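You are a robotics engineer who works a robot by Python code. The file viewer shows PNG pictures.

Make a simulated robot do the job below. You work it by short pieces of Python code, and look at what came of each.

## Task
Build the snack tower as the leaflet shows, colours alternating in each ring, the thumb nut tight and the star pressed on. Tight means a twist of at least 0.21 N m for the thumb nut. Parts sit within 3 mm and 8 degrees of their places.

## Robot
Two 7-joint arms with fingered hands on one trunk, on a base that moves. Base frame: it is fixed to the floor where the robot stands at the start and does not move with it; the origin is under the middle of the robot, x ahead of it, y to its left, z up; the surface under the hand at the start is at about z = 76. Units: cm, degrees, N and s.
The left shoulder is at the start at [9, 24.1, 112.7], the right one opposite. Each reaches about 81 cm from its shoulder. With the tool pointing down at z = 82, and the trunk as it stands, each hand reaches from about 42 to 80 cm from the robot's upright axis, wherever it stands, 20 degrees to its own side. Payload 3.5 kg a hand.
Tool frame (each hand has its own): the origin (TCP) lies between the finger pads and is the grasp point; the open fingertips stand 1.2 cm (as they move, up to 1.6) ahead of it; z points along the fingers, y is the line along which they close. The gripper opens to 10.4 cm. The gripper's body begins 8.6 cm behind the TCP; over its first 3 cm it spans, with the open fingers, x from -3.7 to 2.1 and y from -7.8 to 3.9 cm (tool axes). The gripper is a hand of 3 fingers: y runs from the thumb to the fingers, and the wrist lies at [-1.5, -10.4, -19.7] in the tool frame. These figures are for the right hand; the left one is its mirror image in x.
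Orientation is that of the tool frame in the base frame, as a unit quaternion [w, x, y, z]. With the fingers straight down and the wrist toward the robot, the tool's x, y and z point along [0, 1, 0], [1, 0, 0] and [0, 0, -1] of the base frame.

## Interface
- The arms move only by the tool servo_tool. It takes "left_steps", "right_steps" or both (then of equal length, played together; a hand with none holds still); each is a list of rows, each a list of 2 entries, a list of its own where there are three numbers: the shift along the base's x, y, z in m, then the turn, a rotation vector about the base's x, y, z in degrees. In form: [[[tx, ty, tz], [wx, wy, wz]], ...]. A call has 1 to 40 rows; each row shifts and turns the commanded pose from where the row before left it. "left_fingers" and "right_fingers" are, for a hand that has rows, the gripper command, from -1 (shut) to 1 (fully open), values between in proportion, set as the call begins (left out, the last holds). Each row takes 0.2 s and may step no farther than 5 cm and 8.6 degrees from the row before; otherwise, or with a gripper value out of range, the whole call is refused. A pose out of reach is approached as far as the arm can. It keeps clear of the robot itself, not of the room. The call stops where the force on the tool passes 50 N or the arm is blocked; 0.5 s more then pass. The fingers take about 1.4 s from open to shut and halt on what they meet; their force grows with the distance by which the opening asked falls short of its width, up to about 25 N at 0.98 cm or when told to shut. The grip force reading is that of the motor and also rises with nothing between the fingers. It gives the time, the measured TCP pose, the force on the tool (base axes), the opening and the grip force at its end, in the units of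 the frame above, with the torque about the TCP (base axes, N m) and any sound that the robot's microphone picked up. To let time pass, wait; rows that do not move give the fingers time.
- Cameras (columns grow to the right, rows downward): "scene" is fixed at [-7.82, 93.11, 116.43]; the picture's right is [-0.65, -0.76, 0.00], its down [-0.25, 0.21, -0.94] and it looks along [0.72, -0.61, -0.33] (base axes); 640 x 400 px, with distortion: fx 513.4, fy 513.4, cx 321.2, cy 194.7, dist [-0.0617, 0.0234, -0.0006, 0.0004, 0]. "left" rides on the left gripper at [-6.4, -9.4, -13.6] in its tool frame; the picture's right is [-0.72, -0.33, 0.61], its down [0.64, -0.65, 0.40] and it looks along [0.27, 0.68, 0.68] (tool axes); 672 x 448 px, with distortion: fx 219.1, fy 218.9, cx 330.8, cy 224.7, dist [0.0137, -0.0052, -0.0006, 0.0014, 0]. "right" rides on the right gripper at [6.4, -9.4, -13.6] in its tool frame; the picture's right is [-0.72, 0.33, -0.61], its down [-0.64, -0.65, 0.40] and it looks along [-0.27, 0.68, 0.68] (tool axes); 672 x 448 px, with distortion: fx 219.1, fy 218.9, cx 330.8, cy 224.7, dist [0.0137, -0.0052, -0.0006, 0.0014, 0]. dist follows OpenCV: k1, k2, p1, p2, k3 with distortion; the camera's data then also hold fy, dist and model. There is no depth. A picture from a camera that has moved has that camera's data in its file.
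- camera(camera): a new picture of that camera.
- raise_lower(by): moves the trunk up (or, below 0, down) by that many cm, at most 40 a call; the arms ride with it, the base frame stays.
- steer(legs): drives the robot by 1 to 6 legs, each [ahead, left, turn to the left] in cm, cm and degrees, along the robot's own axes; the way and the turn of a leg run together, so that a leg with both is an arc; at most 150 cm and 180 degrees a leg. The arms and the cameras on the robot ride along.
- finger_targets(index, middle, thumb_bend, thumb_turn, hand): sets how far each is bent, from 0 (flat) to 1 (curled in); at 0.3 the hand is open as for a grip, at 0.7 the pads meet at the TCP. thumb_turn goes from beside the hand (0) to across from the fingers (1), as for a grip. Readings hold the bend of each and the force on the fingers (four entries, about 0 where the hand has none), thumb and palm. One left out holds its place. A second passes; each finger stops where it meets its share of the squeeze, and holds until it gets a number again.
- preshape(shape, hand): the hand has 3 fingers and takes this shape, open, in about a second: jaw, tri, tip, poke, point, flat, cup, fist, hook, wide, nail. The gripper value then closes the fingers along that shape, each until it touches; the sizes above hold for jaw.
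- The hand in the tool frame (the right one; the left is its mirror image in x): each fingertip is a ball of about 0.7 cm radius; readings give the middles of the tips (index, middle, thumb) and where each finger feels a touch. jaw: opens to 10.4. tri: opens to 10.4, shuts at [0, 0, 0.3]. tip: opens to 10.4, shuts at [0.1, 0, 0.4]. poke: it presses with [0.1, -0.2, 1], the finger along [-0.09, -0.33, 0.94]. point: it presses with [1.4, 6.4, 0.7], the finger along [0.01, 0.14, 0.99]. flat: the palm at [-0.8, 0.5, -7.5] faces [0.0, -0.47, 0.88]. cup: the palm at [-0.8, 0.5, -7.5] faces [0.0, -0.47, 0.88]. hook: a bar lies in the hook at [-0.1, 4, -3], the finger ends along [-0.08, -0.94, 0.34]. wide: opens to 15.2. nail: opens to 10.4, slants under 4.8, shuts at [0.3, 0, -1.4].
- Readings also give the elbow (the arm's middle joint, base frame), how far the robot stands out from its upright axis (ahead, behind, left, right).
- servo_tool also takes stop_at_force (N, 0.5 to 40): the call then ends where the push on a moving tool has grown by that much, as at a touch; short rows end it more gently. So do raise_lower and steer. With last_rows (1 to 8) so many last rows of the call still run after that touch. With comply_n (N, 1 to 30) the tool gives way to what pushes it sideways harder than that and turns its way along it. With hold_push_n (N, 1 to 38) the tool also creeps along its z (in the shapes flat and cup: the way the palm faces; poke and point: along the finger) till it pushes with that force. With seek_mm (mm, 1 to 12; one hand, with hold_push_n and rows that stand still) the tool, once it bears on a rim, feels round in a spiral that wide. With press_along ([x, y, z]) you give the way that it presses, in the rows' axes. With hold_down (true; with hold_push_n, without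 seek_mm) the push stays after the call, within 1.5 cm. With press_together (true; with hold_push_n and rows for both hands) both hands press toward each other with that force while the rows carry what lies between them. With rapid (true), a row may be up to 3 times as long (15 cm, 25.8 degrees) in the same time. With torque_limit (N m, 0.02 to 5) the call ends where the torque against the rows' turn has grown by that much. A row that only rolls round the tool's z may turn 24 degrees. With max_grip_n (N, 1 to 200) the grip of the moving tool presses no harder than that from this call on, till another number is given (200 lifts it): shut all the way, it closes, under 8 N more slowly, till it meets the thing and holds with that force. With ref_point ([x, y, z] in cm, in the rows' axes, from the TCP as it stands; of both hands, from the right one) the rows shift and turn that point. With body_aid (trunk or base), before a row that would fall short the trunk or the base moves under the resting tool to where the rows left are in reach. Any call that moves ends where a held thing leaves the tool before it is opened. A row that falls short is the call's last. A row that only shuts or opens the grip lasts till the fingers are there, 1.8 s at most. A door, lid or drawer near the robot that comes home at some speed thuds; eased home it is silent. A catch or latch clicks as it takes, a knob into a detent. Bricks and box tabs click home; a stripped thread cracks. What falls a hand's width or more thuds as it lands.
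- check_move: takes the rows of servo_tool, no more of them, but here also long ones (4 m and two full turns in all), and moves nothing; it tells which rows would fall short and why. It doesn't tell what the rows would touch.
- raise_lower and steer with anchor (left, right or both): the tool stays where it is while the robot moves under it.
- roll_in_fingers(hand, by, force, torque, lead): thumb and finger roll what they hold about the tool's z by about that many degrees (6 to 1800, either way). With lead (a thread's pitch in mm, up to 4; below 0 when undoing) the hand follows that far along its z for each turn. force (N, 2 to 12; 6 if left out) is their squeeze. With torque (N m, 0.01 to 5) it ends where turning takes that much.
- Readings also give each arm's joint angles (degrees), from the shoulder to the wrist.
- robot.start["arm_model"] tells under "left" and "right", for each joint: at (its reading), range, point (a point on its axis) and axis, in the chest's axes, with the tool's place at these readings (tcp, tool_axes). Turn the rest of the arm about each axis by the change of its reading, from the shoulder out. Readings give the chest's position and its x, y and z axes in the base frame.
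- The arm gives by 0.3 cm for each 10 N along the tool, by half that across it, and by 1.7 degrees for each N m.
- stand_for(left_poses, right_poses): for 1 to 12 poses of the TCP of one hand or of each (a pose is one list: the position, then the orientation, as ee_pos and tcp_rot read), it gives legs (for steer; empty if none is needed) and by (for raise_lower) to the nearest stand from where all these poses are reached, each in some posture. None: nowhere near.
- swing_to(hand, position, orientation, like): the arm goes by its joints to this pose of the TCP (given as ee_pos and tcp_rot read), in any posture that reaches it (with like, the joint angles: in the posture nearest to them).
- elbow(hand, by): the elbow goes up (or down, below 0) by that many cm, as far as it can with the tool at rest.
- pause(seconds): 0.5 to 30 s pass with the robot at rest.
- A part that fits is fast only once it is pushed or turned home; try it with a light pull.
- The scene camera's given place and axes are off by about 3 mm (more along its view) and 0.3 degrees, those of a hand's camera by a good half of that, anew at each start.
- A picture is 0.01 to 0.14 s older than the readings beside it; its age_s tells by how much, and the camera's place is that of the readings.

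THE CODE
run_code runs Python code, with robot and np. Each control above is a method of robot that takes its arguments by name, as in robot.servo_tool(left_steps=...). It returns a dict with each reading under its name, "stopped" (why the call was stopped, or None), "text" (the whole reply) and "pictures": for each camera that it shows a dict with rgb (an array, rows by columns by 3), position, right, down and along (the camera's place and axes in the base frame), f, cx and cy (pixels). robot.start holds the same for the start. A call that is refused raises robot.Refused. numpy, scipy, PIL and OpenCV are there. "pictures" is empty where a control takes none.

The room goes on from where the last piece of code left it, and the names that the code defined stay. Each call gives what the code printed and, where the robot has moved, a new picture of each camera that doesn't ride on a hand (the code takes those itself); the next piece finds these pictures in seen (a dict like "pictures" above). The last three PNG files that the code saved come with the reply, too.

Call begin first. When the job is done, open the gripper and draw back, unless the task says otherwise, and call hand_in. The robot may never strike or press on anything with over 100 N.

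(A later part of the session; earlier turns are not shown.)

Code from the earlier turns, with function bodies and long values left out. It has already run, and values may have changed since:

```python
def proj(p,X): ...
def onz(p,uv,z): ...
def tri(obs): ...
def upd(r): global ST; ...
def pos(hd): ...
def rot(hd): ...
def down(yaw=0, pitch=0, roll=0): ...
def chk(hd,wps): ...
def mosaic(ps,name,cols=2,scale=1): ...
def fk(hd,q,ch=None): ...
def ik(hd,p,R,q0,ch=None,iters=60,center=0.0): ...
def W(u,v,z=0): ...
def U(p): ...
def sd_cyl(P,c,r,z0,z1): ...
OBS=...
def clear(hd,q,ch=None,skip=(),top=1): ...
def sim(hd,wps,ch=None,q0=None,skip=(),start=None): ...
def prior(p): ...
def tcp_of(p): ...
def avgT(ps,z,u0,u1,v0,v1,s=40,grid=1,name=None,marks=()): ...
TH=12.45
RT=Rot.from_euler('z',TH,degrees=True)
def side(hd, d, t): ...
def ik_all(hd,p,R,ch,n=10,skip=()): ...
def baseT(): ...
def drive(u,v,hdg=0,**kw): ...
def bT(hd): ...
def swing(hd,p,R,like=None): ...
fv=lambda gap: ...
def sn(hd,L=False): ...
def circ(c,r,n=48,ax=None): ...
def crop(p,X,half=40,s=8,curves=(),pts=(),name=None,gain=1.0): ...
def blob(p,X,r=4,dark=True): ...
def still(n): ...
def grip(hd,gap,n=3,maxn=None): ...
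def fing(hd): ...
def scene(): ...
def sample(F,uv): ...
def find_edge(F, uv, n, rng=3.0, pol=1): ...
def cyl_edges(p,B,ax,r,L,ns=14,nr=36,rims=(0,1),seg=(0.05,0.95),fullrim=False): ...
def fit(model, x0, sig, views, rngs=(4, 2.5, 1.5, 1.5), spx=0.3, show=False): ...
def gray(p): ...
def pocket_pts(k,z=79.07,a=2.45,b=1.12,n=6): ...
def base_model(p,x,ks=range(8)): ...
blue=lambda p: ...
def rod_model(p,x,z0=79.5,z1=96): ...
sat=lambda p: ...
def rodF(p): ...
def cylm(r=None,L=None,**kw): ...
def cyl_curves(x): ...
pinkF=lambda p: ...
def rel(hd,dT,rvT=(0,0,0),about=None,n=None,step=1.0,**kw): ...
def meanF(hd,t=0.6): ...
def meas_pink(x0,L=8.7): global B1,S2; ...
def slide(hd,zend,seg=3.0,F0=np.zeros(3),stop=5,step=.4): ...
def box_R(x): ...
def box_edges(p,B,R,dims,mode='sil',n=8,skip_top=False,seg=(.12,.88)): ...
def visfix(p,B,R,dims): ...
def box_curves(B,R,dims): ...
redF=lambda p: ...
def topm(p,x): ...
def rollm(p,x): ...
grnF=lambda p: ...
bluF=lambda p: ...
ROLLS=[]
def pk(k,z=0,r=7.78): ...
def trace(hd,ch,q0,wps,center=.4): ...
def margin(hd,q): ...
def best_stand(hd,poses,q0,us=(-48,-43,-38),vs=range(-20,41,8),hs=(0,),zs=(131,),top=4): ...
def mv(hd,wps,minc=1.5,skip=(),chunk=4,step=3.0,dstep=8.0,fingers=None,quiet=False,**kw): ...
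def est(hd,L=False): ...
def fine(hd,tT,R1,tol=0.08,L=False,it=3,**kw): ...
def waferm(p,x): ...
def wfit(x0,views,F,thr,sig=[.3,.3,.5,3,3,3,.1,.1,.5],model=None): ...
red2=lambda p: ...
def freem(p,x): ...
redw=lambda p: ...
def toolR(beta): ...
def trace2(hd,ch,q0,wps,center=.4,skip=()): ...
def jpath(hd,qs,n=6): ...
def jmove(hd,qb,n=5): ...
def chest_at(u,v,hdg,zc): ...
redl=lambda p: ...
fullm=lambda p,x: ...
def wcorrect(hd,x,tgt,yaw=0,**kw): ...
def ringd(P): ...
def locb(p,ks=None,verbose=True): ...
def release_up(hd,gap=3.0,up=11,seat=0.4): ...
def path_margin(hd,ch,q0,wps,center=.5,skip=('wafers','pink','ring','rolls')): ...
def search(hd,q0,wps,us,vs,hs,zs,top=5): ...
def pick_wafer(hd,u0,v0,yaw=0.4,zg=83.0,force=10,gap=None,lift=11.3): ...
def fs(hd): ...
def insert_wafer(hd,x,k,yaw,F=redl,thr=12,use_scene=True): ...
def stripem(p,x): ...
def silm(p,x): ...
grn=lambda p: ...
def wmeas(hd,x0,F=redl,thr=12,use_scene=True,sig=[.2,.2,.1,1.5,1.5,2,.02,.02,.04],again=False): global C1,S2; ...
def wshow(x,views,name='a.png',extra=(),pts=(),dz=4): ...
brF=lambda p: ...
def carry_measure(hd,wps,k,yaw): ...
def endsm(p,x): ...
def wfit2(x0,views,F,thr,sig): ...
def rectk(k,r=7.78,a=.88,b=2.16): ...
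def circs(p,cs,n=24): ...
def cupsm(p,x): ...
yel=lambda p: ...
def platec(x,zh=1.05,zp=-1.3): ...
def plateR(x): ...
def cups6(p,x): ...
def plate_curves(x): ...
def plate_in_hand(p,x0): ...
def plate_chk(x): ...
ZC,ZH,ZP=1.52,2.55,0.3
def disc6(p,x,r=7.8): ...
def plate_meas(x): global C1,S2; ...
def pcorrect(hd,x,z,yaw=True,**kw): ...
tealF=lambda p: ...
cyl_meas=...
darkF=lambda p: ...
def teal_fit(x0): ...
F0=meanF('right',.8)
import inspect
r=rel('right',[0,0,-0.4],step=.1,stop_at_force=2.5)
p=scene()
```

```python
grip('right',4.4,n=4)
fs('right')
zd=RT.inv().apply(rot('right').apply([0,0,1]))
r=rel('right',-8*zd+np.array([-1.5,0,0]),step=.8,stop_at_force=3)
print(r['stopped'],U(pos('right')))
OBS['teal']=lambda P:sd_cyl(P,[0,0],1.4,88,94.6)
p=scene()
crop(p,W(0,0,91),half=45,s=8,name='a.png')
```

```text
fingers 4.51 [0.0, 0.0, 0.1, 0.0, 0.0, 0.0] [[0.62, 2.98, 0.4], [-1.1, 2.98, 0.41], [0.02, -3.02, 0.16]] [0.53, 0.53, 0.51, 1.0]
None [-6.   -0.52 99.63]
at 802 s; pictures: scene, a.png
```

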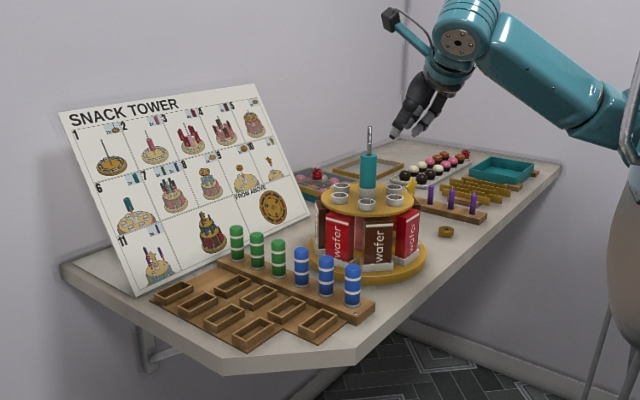

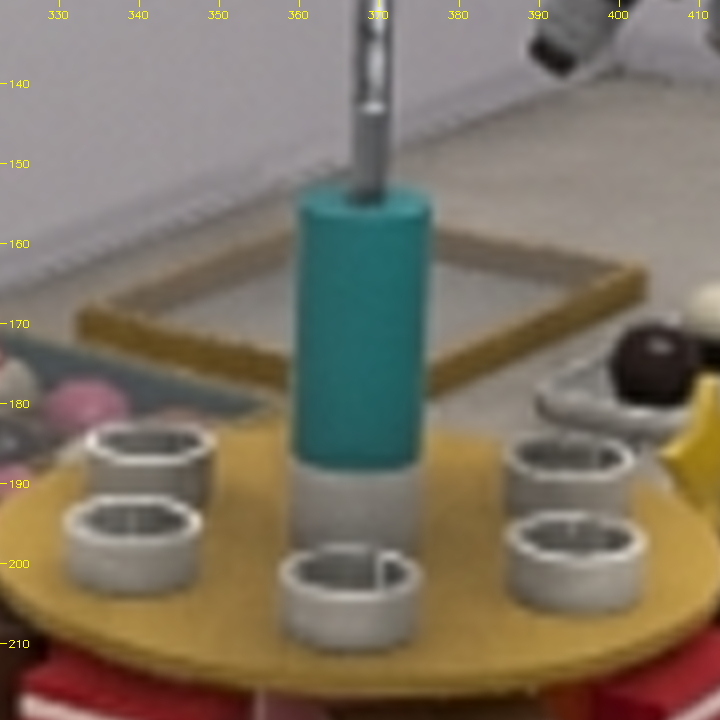

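```python
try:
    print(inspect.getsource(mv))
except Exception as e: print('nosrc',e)
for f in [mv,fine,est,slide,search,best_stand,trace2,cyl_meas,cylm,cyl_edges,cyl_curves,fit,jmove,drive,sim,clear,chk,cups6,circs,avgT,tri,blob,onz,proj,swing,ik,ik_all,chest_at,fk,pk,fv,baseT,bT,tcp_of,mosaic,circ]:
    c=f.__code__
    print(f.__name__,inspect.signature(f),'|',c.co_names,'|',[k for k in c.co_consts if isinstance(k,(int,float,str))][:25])
print(ST.keys())
print(baseT())
print(ROLLS)
```

```text
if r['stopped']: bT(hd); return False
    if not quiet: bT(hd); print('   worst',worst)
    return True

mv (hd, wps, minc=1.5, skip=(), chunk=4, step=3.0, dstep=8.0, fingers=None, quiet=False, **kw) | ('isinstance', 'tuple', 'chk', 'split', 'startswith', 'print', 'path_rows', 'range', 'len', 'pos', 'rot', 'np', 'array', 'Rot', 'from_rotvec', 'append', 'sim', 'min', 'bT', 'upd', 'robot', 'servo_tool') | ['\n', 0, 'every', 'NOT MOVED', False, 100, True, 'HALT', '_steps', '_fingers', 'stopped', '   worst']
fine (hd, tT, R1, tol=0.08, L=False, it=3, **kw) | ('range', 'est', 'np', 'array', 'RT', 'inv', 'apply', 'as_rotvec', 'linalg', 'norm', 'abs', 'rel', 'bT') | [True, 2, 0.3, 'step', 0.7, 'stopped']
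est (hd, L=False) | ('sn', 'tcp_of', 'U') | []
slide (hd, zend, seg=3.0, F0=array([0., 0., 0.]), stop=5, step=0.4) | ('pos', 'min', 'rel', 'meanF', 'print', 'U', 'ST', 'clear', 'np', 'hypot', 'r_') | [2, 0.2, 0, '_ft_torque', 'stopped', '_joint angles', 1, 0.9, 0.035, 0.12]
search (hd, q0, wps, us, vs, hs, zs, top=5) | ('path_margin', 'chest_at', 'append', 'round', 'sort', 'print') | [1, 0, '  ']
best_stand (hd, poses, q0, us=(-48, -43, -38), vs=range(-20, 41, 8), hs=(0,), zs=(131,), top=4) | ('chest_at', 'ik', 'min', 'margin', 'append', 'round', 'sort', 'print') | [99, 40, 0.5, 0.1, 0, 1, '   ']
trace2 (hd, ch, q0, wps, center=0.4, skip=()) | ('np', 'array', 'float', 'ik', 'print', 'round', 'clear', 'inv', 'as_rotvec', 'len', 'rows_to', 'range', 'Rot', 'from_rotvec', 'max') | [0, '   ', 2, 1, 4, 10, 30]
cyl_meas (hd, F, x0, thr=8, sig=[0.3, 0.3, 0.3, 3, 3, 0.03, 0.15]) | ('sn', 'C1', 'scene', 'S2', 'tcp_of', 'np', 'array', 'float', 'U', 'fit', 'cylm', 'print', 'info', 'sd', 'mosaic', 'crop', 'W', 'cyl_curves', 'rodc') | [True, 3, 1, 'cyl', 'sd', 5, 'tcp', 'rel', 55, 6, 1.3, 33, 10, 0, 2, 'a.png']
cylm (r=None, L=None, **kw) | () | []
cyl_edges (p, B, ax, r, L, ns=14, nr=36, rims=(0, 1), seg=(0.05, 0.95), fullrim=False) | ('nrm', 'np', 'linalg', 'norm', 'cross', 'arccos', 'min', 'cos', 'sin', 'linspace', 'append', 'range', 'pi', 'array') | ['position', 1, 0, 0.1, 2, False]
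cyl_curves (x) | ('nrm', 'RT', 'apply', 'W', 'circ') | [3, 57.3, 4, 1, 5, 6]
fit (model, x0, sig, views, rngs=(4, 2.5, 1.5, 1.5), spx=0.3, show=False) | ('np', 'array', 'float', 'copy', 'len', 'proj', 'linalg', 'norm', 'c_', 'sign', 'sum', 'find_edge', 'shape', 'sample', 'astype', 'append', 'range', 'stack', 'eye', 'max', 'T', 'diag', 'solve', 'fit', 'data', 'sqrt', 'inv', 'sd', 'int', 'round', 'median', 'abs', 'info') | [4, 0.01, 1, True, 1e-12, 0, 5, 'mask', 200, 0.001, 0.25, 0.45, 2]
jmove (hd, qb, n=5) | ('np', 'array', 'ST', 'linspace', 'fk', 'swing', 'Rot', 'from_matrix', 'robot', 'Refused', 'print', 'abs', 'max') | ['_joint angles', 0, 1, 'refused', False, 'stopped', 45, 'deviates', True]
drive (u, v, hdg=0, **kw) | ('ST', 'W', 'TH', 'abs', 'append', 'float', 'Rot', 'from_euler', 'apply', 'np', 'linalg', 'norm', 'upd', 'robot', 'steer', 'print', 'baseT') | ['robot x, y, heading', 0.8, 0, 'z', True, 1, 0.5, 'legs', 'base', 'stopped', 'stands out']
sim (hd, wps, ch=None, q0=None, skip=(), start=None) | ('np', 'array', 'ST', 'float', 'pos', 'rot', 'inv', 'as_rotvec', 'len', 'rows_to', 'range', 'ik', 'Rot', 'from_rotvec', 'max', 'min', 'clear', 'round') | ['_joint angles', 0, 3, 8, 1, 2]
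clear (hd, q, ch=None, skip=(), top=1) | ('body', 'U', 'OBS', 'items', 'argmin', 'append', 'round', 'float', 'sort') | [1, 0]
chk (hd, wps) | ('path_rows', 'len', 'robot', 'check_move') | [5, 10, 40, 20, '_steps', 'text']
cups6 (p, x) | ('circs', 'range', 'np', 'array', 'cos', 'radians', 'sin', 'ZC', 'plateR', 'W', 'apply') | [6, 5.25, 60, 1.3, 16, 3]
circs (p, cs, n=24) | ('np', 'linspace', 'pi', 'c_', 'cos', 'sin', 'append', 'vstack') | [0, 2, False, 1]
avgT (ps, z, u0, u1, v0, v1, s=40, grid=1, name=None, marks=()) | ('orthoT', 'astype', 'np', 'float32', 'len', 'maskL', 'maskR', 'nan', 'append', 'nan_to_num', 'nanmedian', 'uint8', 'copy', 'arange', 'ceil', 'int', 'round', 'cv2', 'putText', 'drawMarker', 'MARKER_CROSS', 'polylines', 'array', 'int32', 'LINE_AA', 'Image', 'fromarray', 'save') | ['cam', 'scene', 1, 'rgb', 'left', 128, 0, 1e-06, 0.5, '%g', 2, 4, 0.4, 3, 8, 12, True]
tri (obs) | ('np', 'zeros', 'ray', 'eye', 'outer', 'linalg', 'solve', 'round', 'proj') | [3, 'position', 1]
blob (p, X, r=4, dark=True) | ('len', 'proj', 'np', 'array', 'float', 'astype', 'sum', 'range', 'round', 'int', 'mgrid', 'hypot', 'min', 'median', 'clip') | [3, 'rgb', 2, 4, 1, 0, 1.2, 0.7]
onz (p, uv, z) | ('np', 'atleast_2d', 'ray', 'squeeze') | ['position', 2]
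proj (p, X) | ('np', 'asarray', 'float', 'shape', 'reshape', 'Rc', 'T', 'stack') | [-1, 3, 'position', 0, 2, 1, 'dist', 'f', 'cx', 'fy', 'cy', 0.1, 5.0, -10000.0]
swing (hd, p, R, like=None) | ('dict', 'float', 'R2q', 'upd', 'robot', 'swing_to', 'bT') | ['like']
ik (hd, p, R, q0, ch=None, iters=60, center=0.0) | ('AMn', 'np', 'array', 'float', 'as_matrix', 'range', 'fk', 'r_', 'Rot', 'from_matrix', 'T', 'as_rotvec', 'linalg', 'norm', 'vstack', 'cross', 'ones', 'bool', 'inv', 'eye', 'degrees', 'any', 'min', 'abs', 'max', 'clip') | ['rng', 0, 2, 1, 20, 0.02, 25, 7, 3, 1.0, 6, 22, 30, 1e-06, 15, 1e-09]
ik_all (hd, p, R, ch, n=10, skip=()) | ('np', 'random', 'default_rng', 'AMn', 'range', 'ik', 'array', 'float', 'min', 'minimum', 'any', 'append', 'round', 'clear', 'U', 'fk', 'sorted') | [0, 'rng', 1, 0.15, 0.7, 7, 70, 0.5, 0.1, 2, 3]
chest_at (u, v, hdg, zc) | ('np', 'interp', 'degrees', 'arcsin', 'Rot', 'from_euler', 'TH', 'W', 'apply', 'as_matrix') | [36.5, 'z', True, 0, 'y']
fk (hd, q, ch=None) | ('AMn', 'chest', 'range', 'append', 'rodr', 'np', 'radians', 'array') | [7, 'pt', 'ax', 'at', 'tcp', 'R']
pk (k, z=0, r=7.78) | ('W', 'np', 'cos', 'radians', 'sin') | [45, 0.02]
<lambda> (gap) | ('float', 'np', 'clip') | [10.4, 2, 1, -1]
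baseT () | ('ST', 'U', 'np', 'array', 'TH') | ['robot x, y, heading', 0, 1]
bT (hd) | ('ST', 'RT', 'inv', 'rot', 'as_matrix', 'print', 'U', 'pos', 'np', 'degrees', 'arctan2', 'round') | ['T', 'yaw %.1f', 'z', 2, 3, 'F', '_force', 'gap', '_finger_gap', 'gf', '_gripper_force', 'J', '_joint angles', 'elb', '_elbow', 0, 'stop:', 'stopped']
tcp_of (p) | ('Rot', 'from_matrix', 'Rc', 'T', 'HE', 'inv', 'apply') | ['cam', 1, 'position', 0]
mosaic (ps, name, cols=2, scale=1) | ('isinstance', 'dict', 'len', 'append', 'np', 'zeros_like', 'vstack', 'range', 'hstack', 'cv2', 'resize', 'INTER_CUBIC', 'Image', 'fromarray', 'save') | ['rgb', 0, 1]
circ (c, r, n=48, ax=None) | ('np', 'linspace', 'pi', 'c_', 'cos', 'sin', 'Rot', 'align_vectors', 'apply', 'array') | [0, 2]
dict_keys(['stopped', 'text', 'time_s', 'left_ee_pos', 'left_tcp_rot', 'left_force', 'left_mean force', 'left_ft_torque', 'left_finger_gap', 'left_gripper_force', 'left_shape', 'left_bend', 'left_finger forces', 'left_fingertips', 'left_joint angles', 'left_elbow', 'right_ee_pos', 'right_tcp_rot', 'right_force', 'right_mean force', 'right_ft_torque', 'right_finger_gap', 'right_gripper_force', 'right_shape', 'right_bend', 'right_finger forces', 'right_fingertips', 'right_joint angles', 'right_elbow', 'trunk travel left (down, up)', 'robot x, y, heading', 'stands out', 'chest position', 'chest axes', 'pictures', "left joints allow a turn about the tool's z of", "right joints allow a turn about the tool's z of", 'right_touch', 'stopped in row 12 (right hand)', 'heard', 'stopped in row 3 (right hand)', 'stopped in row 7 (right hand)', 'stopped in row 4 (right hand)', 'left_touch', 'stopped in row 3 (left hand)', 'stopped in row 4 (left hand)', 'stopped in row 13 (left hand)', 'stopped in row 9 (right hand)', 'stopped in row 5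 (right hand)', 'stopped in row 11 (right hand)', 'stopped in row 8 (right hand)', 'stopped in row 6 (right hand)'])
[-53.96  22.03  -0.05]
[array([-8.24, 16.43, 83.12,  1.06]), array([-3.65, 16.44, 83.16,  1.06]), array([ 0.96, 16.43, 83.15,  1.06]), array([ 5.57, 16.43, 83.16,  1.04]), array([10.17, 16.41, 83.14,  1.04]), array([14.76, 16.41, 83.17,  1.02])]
at 802 s; pictures: none, as the robot has not moved
```

```python
R0=rot('right')
ok=mv('right',[(W(-8,-4,104),R0),(W(-10,-14,110),side('right',-5,30))])
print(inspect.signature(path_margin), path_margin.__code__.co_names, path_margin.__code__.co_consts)
def cup(k,z): 
    a=np.radians(60*k+1.4); return W(5.25*np.cos(a),5.25*np.sin(a),z)
D=lambda y,p=0,r=0: down(TH+y,p,r)
yaws={0:-90,1:-30,2:30,3:-90,4:-30,5:30}
poses=[(W(r[0],r[1],z),D(-90)) for r in (ROLLS[0],ROLLS[5]) for z in (81.6,96)]+[(cup(k,z),D(yaws[k])) for k in range(6) for z in (92.2,101)]
q0=np.array(ST['left_joint angles'])
print(q0)
best_stand('left',poses,q0,us=(-50,-46,-42,-38),vs=range(-20,21,6),hs=(-10,0,10),zs=(131,),top=6)
```

```text
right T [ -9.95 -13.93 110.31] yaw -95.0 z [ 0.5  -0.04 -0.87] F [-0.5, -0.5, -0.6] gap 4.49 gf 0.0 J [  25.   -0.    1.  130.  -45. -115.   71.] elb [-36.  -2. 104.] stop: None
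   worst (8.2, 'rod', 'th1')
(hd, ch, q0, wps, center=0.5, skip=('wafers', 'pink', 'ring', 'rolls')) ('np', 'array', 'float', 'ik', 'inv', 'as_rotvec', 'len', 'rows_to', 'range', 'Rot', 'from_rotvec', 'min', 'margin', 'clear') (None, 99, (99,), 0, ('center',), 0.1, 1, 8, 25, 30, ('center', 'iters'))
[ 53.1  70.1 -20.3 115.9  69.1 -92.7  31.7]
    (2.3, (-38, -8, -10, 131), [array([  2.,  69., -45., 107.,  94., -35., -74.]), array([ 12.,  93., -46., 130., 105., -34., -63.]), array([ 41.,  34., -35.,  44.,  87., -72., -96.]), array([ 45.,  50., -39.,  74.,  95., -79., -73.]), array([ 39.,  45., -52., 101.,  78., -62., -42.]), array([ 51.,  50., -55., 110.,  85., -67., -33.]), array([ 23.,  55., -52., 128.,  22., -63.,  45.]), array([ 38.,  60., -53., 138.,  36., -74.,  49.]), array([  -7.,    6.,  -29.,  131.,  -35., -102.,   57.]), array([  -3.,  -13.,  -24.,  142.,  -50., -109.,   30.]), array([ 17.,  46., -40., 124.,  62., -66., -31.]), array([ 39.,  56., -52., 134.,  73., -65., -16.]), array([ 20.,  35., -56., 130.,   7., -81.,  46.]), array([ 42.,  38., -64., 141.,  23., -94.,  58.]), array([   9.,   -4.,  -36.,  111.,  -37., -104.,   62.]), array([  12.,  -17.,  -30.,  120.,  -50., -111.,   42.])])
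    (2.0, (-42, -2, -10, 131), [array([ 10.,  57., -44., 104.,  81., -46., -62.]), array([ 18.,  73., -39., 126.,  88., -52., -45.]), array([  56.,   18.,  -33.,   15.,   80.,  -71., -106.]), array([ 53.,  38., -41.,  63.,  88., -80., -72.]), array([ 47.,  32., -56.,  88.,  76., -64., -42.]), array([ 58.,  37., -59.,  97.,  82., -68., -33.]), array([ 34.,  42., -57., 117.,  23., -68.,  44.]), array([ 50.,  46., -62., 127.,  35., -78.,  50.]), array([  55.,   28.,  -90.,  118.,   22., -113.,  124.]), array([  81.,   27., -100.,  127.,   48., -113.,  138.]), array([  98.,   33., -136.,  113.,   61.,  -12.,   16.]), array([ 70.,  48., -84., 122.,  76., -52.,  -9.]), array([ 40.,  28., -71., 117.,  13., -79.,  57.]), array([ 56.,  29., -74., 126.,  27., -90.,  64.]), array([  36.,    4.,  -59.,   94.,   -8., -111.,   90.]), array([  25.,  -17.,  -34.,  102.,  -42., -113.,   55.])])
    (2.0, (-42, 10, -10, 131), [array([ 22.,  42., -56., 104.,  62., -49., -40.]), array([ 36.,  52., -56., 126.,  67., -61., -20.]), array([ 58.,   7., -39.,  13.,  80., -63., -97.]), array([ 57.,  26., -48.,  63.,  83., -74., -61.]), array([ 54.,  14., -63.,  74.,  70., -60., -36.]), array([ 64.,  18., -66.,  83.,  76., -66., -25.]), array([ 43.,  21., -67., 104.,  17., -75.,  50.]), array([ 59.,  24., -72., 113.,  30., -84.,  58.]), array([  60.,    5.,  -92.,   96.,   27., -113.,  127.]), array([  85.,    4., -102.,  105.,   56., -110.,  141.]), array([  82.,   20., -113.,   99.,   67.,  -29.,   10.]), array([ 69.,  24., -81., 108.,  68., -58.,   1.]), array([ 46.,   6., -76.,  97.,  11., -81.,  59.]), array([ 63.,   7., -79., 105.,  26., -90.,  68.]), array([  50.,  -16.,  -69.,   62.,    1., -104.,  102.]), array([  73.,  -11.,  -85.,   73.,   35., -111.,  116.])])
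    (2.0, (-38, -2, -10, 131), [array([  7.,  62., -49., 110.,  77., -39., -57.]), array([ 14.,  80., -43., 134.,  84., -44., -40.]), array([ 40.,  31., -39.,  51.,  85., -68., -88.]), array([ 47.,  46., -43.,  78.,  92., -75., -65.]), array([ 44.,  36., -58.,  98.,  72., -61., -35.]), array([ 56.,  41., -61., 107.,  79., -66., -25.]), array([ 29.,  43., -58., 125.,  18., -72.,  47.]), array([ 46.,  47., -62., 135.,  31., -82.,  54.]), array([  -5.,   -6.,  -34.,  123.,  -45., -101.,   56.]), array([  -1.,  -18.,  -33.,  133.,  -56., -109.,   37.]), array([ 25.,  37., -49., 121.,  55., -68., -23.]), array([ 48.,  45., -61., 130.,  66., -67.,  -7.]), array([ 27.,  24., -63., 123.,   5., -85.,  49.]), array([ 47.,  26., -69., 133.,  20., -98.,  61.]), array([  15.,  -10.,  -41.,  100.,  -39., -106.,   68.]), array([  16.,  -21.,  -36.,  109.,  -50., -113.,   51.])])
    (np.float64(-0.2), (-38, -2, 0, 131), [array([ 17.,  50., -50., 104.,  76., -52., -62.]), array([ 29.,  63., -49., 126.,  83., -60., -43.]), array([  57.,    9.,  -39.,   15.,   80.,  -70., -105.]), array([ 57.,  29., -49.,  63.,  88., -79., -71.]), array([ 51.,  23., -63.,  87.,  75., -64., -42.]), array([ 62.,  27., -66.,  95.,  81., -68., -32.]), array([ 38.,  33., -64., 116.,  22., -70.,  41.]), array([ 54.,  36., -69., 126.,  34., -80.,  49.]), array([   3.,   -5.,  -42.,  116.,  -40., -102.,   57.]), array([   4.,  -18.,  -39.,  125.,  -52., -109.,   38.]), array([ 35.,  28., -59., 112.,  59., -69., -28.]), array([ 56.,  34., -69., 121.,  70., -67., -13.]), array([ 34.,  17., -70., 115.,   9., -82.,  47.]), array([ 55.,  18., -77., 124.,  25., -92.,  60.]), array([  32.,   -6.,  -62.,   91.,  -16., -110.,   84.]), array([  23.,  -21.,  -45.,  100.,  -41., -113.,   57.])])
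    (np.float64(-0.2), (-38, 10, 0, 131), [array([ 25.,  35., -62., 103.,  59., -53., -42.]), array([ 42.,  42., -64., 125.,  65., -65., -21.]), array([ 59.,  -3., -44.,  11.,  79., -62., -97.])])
at 805 s; pictures: scene
```

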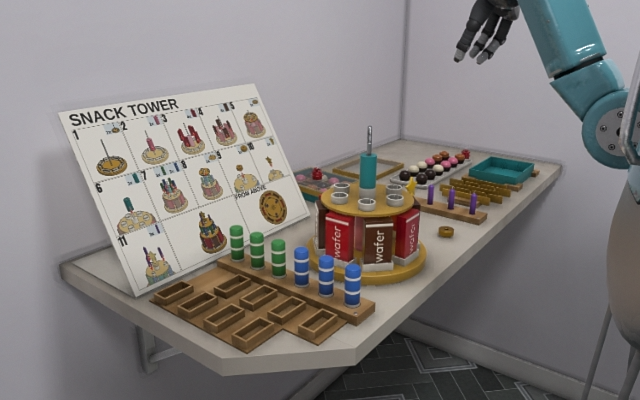

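```python
qref=np.array([45,45,-50,100,80,-65,-45.])
for st in [(-42,-2,-10),(-39,-2,-10),(-40,4,-5),(-38,2,-12),(-44,-2,-8)]:
    ch=chest_at(*st,131)
    print(st)
    out=[]
    for r in (ROLLS[0],ROLLS[3],ROLLS[5]):
        for y in (-90,-70):
            res=ik('left',W(r[0],r[1],81.6),D(y),qref,ch=ch,center=0.4)
            out.append((r[0],y,round(float(margin('left',res[0])),0),np.round(res[1:],1) if len(res)>1 else None))
    print('  ',out)
    for k,ys in [(0,(-90,)),(1,(-30,-45)),(2,(10,-135,-150)),(3,(-90,)),(4,(-30,-45)),(5,(10,-135,-150))]:
        o=[]
        for y in ys:
            for z in (92.2,101):
                res=ik('left',cup(k,z),D(y),qref,ch=ch,center=0.4)
                o.append((y,z,round(float(margin('left',res[0]))),round(float(res[1]),1)))
        print('  ',k,o)
```

```text
(-42, -2, -10)
   [(np.float64(-8.240251386125754), -90, 40.0, array([0.])), (np.float64(-8.240251386125754), -70, 34.0, array([0.])), (np.float64(5.568651579532571), -90, 53.0, array([0.])), (np.float64(5.568651579532571), -70, 63.0, array([0.])), (np.float64(14.75933661046011), -90, 13.0, array([0.])), (np.float64(14.75933661046011), -70, 47.0, array([0.]))]
   0 [(-90, 92.2, 52, 0.0), (-90, 101, 46, 0.0)]
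   1 [(-30, 92.2, 27, 0.0), (-30, 101, 17, 0.0), (-45, 92.2, 29, 0.0), (-45, 101, 20, 0.0)]
   2 [(10, 92.2, 15, 0.0), (10, 101, 2, 0.0), (-135, 92.2, 35, 0.0), (-135, 101, 31, 0.0), (-150, 92.2, 28, 0.0), (-150, 101, 24, 0.0)]
   3 [(-90, 92.2, 31, 0.0), (-90, 101, 22, 0.0)]
   4 [(-30, 92.2, 27, 0.0), (-30, 101, 18, 0.0), (-45, 92.2, 28, 0.0), (-45, 101, 19, 0.0)]
   5 [(10, 92.2, 16, 0.0), (10, 101, 2, 0.0), (-135, 92.2, 32, 0.0), (-135, 101, 28, 0.0), (-150, 92.2, 24, 0.0), (-150, 101, 20, 0.0)]
(-39, -2, -10)
   [(np.float64(-8.240251386125754), -90, 35.0, array([0.])), (np.float64(-8.240251386125754), -70, 30.0, array([0.])), (np.float64(5.568651579532571), -90, 56.0, array([0.])), (np.float64(5.568651579532571), -70, 55.0, array([0.])), (np.float64(14.75933661046011), -90, 43.0, array([0.])), (np.float64(14.75933661046011), -70, 59.0, array([0.]))]
   0 [(-90, 92.2, 48, 0.0), (-90, 101, 40, 0.0)]
   1 [(-30, 92.2, 21, 0.0), (-30, 101, 11, 0.0), (-45, 92.2, 23, 0.0), (-45, 101, 14, 0.0)]
   2 [(10, 92.2, 14, 0.0), (10, 101, 5, 0.0), (-135, 92.2, 37, 0.0), (-135, 101, 33, 0.0), (-150, 92.2, 30, 0.0), (-150, 101, 27, 0.0)]
   3 [(-90, 92.2, 25, 0.0), (-90, 101, 16, 0.0)]
   4 [(-30, 92.2, 22, 0.0), (-30, 101, 13, 0.0), (-45, 92.2, 23, 0.0), (-45, 101, 13, 0.0)]
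   5 [(10, 92.2, 14, 0.0), (10, 101, 4, 0.0), (-135, 92.2, 34, 0.0), (-135, 101, 31, 0.0), (-150, 92.2, 27, 0.0), (-150, 101, 24, 0.0)]
(-40, 4, -5)
   [(np.float64(-8.240251386125754), -90, 39.0, array([0.])), (np.float64(-8.240251386125754), -70, 33.0, array([0.])), (np.float64(5.568651579532571), -90, 54.0, array([0.])), (np.float64(5.568651579532571), -70, 59.0, array([0.])), (np.float64(14.75933661046011), -90, 20.0, array([0.])), (np.float64(14.75933661046011), -70, 44.0, array([0.]))]
   0 [(-90, 92.2, 42, 0.0), (-90, 101, 45, 0.0)]
   1 [(-30, 92.2, 33, 0.0), (-30, 101, 24, 0.0), (-45, 92.2, 35, 0.0), (-45, 101, 26, 0.0)]
   2 [(10, 92.2, 14, 0.0), (10, 101, 5, 0.0), (-135, 92.2, 36, 0.0), (-135, 101, 32, 0.0), (-150, 92.2, 29, 0.0), (-150, 101, 26, 0.0)]
   3 [(-90, 92.2, 38, 0.0), (-90, 101, 29, 0.0)]
   4 [(-30, 92.2, 32, 0.0), (-30, 101, 20, 0.0), (-45, 92.2, 36, 0.0), (-45, 101, 28, 0.0)]
   5 [(10, 92.2, 15, 0.0), (10, 101, 2, 0.0), (-135, 92.2, 22, 0.0), (-135, 101, 26, 0.0), (-150, 92.2, 12, 0.0), (-150, 101, 20, 0.0)]
(-38, 2, -12)
   [(np.float64(-8.240251386125754), -90, 31.0, array([0.])), (np.float64(-8.240251386125754), -70, 26.0, array([0.])), (np.float64(5.568651579532571), -90, 59.0, array([0.])), (np.float64(5.568651579532571), -70, 50.0, array([0.])), (np.float64(14.75933661046011), -90, 51.0, array([0.])), (np.float64(14.75933661046011), -70, 60.0, array([0.]))]
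   0 [(-90, 92.2, 47, 0.0), (-90, 101, 38, 0.0)]
   1 [(-30, 92.2, 21, 0.0), (-30, 101, 11, 0.0), (-45, 92.2, 23, 0.0), (-45, 101, 13, 0.0)]
   2 [(10, 92.2, 13, 0.0), (10, 101, 6, 0.0), (-135, 92.2, 39, 0.0), (-135, 101, 35, 0.0), (-150, 92.2, 33, 0.0), (-150, 101, 29, 0.0)]
   3 [(-90, 92.2, 25, 0.0), (-90, 101, 16, 0.0)]
   4 [(-30, 92.2, 26, 0.0), (-30, 101, 13, 0.0), (-45, 92.2, 25, 0.0), (-45, 101, 16, 0.0)]
   5 [(10, 92.2, 13, 0.0), (10, 101, 4, 0.0), (-135, 92.2, 36, 0.0), (-135, 101, 33, 0.0), (-150, 92.2, 29, 0.0), (-150, 101, 25, 0.0)]
(-44, -2, -8)
   [(np.float64(-8.240251386125754), -90, 46.0, array([0.])), (np.float64(-8.240251386125754), -70, 39.0, array([0.])), (np.float64(5.568651579532571), -90, 50.0, array([0.])), (np.float64(5.568651579532571), -70, 63.0, array([0.])), (np.float64(14.75933661046011), -90, 7.0, array([2.1])), (np.float64(14.75933661046011), -70, 28.0, array([0.]))]
   0 [(-90, 92.2, 50, 0.0), (-90, 101, 45, 0.0)]
   1 [(-30, 92.2, 32, 0.0), (-30, 101, 24, 0.0), (-45, 92.2, 36, 0.0), (-45, 101, 27, 0.0)]
   2 [(10, 92.2, 16, 0.0), (10, 101, 3, 0.0), (-135, 92.2, 32, 0.0), (-135, 101, 28, 0.0), (-150, 92.2, 25, 0.0), (-150, 101, 22, 0.0)]
   3 [(-90, 92.2, 37, 0.0), (-90, 101, 29, 0.0)]
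   4 [(-30, 92.2, 32, 0.0), (-30, 101, 23, 0.0), (-45, 92.2, 33, 0.0), (-45, 101, 24, 0.0)]
   5 [(10, 92.2, 19, 0.0), (10, 101, 4, 0.0), (-135, 92.2, 29, 0.0), (-135, 101, 25, 0.0), (-150, 92.2, 21, 0.0), (-150, 101, 17, 0.0)]
at 805 s; pictures: none, as the robot has not moved
```

```python
drive(-39.5,0,-10)
bT('left'); bT('right')
print(list(OBS.keys()))
print(sim('left',[(W(6,20,104),D(-90)),(W(5.57,16.43,92),D(-90))]))
print(chk('left',[(W(6,20,104),D(-90)),(W(5.57,16.43,92),D(-90))]))
```

```text
base [-39.59  -0.3   -9.95] None [50.9, 24.0, 59.5, 42.2]
left T [ 11.3   30.43 121.01] yaw -9.0 z [ 0. -0. -1.] F [0.1, -0.2, 0.3] gap 2.86 gf 0.1 J [ 53.  70. -20. 116.  69. -93.  32.] elb [-16.  49. 125.] stop: None
right T [ -2.53 -42.98 110.31] yaw -104.8 z [ 0.48 -0.13 -0.87] F [-0.1, 0.2, 0.3] gap 4.49 gf 0.1 J [  25.   -0.    2.  130.  -45. -115.   71.] elb [-26. -27. 104.] stop: None
['table', 'back', 'side', 'rod', 'rolls', 'candles', 'low', 'leaf', 'pink', 'ring', 'racks', 'mid', 'box', 'teal']
((8.1, 'mid', 'f1'), np.float64(0.0), array([ 29.,  48., -35.,  97.,  83., -70., -57.]))
every row is in reach
left fingertips at the last pose, as now bent (base frame): [[51.1, 49.2, 91.6], [52.8, 49.6, 91.7], [50.7, 53.7, 91.7]]
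at 808 s; pictures: scene
```

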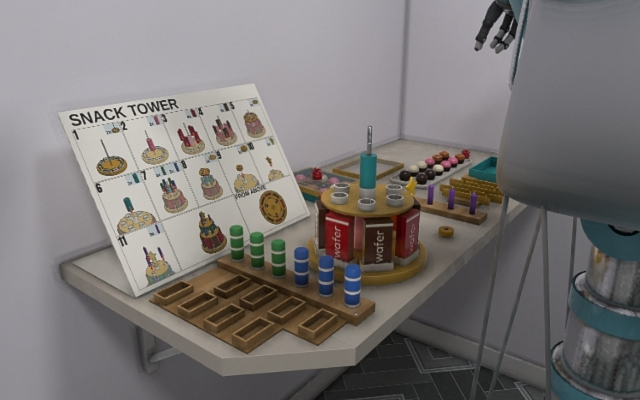

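```python
ok=mv('left',[(W(6,20,104),D(-90))],fingers=fv(4.0))
p1=sn('left',True)
print(U(tcp_of(p1)[0]),U(pos('left')))
ok=mv('left',[(W(5.57,16.43,88),D(-90))])
p2=sn('left',True)
print(U(tcp_of(p2)[0]),U(pos('left')))
fs('left')
mosaic([p1,p2],'a.png',cols=1,scale=1.5)
```

```text
left T [  5.88  19.71 103.93] yaw -90.2 z [ 0. -0. -1.] F [-1.4, 0.4, 0.3] gap 3.73 gf 0.0 J [ 37.  56. -28. 104.  94. -82. -50.] elb [-16.  45. 117.] stop: None
   worst (17.6, 'rod', 'f1')
loc n 285 med 0.27 corr [-0.07  0.05  0.02 -0.06 -0.    0.05]
[  6.01  19.72 103.98] [  5.91  19.71 103.91]
left T [ 5.71 16.6  88.15] yaw -89.9 z [ 0.    0.01 -1.  ] F [0.9, 0.0, -0.7] gap 3.73 gf 0.1 J [ 27.  45. -36.  90.  82. -68. -63.] elb [-17.  41. 111.] stop: None
   worst (6.1, 'mid', 'f1')
loc n 77 med 0.40 corr [-0.04 -0.02  0.05  0.01  0.    0.04]
[ 5.77 16.58 88.14] [ 5.7  16.59 88.17]
  fingers 3.73 [0.0, 0.1, 0.1, 0.1, 0.1, 0.0] [[-0.65, 2.68, 0.36], [1.09, 2.75, 0.42], [-0.07, -2.77, 0.3]] [0.55, 0.55, 0.56, 1.0]
at 814 s; pictures: scene, a.png
```

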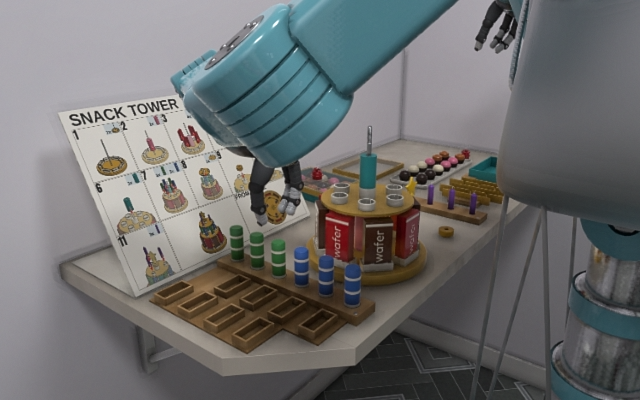

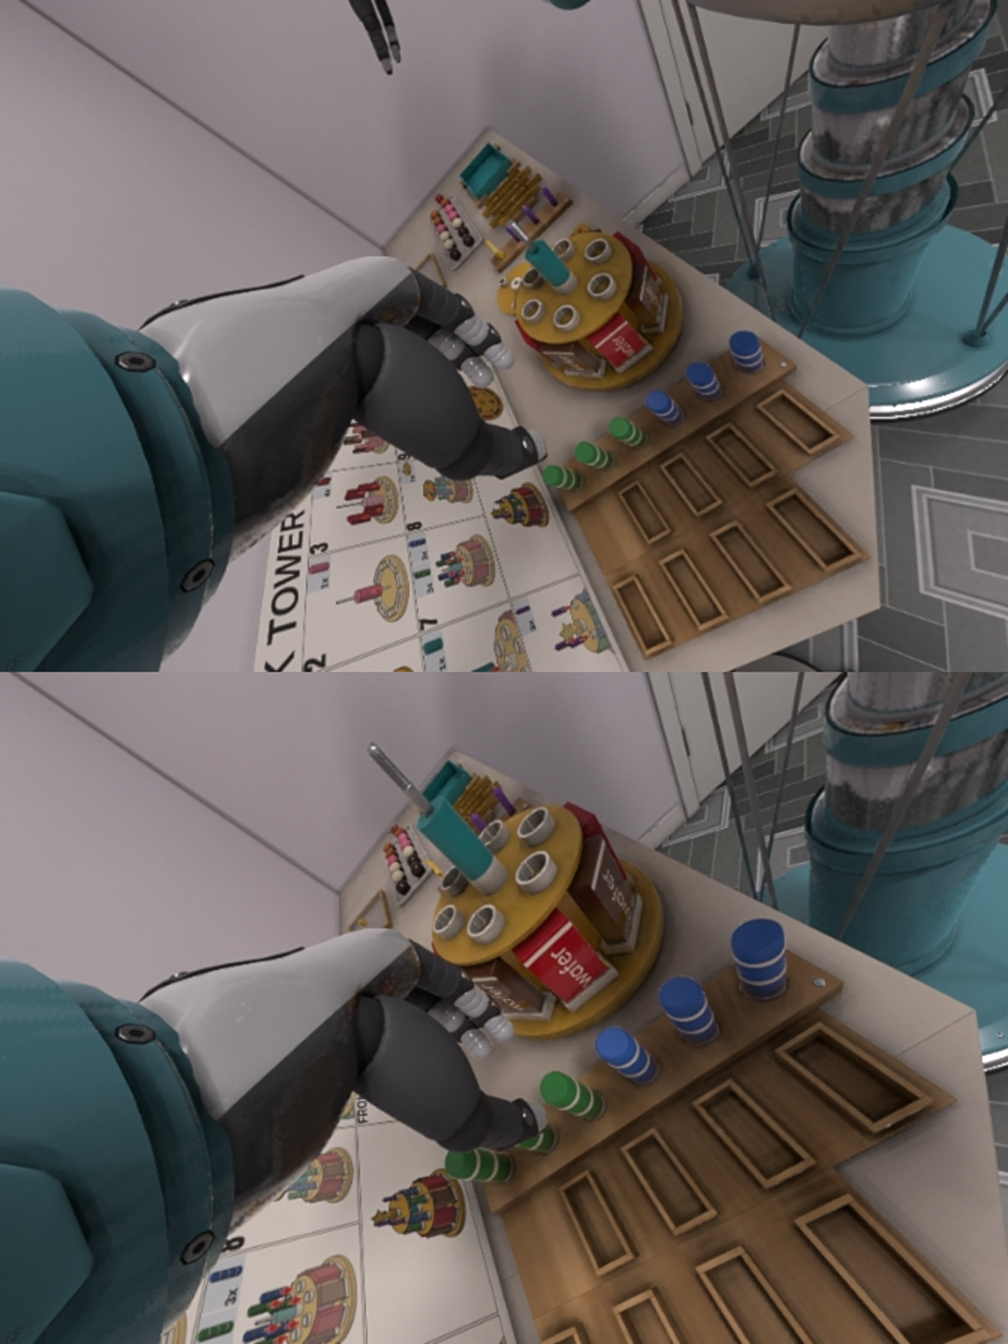

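```python
ps=scene()
cs=[circ(cup(k,88.12),1.3) for k in range(6)]+[circ(cup(k,88.12),1.15) for k in range(6)]
a=crop(p2,W(0,0,88),half=55,s=8,curves=[circ(cup(k,88.12),1.3) for k in range(6)],gain=1.3)
b=crop(p2,W(0,0,88),half=55,s=8,gain=1.3)
mosaic([a,b],'a.png')
a=crop(p2,W(5.57,16.43,81),half=45,s=8,curves=[circ(W(*r[:3]),r[3]) for r in ROLLS],gain=1.3,name='b.png')
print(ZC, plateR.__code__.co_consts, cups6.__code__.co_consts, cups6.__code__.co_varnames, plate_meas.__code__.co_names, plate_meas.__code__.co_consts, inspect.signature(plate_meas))
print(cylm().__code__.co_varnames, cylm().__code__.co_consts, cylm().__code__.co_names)
```

```text
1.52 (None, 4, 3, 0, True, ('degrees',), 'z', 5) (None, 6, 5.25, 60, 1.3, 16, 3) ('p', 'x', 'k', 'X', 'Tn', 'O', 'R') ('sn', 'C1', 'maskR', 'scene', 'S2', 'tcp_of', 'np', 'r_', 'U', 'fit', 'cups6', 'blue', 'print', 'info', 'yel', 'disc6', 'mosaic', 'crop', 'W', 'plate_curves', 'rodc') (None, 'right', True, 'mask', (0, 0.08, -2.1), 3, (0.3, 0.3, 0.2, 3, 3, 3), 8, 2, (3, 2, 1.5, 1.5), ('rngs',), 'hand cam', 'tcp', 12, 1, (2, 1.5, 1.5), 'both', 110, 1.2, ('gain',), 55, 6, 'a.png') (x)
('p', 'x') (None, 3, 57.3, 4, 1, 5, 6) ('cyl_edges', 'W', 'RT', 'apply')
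at 814 s; pictures: a.png, b.png
```

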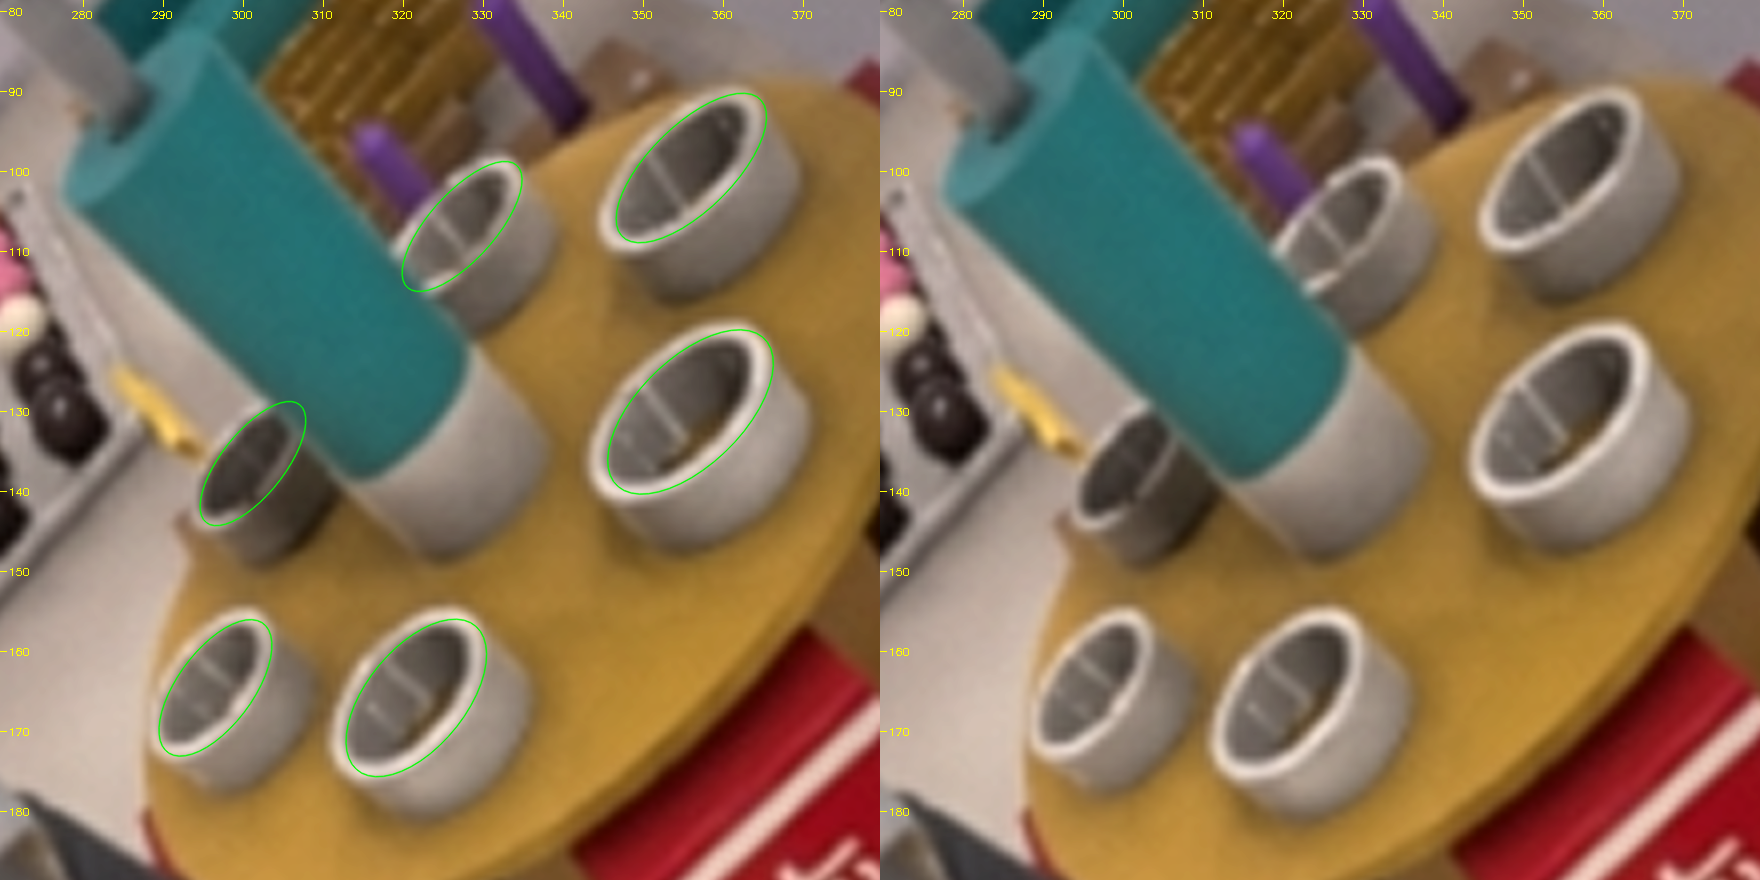

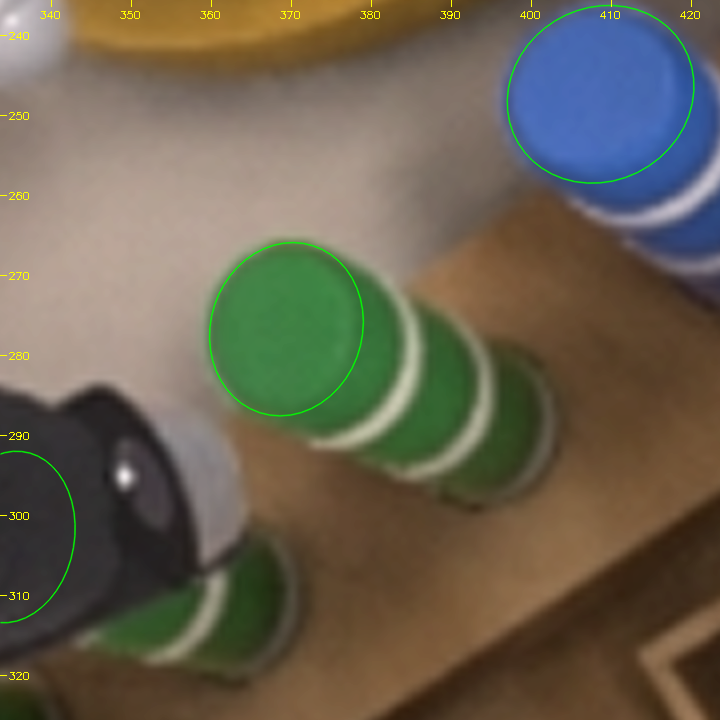

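```python
x0=[0,0,86.6,0,0,1.4]
for nm,vs in [('p1',[p1]),('p2',[p2]),('scene',[ps]),('all',[p1,p2,ps])]:
    x=fit(cups6,x0,[.3,.3,.03 if nm!='all' else .2,.1,.1,3],[(p,blue,8,2) for p in vs],rngs=(2,1.5,1.5))
    print(nm,np.round(x,2),fit.info)
# teal / rod check
for nm,vs in [('p1',[p1]),('p2',[p2]),('scene',[ps]),('all',[p1,p2,ps])]:
    x=fit(cylm(),[0,0,89.15,0,0,1.38,5.35],[.3,.3,.05,.3,.3,.03,.1],[(p,tealF,8,1) for p in vs])
    print(nm,np.round(x,2),fit.info)
```

```text
Traceback (most recent call last):
  File "code137", line 3, in <module>
    x=fit(cups6,x0,[.3,.3,.03 if nm!='all' else .2,.1,.1,3],[(p,blue,8,2) for p in vs],rngs=(2,1.5,1.5))
  File "code33", line 38, in fit
    off,st=find_edge(F,uv,n,rng,pol); H,Wd=F.shape
           ~~~~~~~~~^^^^^^^^^^^^^^^^
  File "code33", line 8, in find_edge
    s=np.arange(-rng-1,rng+1.01,0.25); prof=sample(F,uv[:,None,:]+s[None,:,None]*n[:,None,:])
                                            ~~~~~~^^^^^^^^^^^^^^^^^^^^^^^^^^^^^^^^^^^^^^^^^^^
  File "code33", line 5, in sample
    def sample(F,uv): return map_coordinates(F,[uv[...,1],uv[...,0]],order=1,mode='nearest')
                             ~~~~~~~~~~~~~~~^^^^^^^^^^^^^^^^^^^^^^^^^^^^^^^^^^^^^^^^^^^^^^^^
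RuntimeError: input and output rank must be > 0
at 814 s; pictures: none, as the robot has not moved
```

```python
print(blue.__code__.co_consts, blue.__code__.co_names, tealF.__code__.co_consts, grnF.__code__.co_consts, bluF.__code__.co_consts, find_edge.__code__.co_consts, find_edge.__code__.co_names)
for nm,vs in [('p1',[p1]),('p2',[p2]),('scene',[ps]),('all',[p1,p2,ps])]:
    x=fit(cups6,x0,[.3,.3,.03 if nm!='all' else .2,.1,.1,3],[(p,blue(p),8,2) for p in vs],rngs=(2,1.5,1.5))
    print(nm,np.round(x,2),fit.info)
for nm,vs in [('p1',[p1]),('p2',[p2]),('scene',[ps]),('all',[p1,p2,ps])]:
    x=fit(cylm(),[0,0,89.15,0,0,1.38,5.35],[.3,.3,.05,.3,.3,.03,.1],[(p,tealF(p),8,1) for p in vs])
    print(nm,np.round(x,2),fit.info)
```

```text
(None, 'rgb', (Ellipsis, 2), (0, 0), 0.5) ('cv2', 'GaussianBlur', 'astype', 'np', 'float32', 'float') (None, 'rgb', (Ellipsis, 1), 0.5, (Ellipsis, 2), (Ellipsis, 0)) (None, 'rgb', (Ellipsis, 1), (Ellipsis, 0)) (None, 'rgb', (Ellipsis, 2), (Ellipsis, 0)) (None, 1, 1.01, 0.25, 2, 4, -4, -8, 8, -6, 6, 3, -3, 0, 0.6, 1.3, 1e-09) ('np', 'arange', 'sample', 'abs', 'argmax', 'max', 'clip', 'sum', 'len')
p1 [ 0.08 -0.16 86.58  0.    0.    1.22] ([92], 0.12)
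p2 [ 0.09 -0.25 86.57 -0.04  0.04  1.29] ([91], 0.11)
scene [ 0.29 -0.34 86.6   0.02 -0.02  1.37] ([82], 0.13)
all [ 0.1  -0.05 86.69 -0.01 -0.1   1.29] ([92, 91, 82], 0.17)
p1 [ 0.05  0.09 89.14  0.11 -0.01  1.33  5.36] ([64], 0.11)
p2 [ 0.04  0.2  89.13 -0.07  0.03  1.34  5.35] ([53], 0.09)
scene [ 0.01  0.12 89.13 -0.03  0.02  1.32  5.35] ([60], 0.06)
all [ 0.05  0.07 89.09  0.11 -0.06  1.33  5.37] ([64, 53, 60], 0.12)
at 814 s; pictures: none, as the robot has not moved
```

```python
CC=np.array([0.08,-0.05]); CY=1.3
def cupT(k,z):
    a=np.radians(60*k+CY); return np.array([CC[0]+5.25*np.cos(a),CC[1]+5.25*np.sin(a),z])
r=ROLLS[3]
tgt=np.array([r[0]-0.15,r[1],81.7])
fine('left',np.r_[tgt[:2],85.0],D(-90))
rr=rel('left',[0,0,-3.3],step=.5,stop_at_force=3)
print(rr['stopped'])
fine('left',tgt,D(-90))
p=sn('left',False); print(U(tcp_of(p)[0])); fs('left')
ps=scene()
mosaic([crop(p,W(r[0],r[1],81),half=60,s=6,curves=[circ(W(*r[:3]),r[3])],gain=1.3),crop(ps,W(r[0],r[1],81),half=36,s=10,curves=[circ(W(*r[:3]),r[3])])],'a.png')
```

```text
None
[ 5.5  16.43 81.77]
  fingers 3.73 [0.0, 0.1, 0.0, 0.0, 0.1, 0.0] [[-0.65, 2.68, 0.36], [1.09, 2.75, 0.42], [-0.07, -2.77, 0.3]] [0.55, 0.55, 0.56, 1.0]
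at 824 s; pictures: scene, a.png
```

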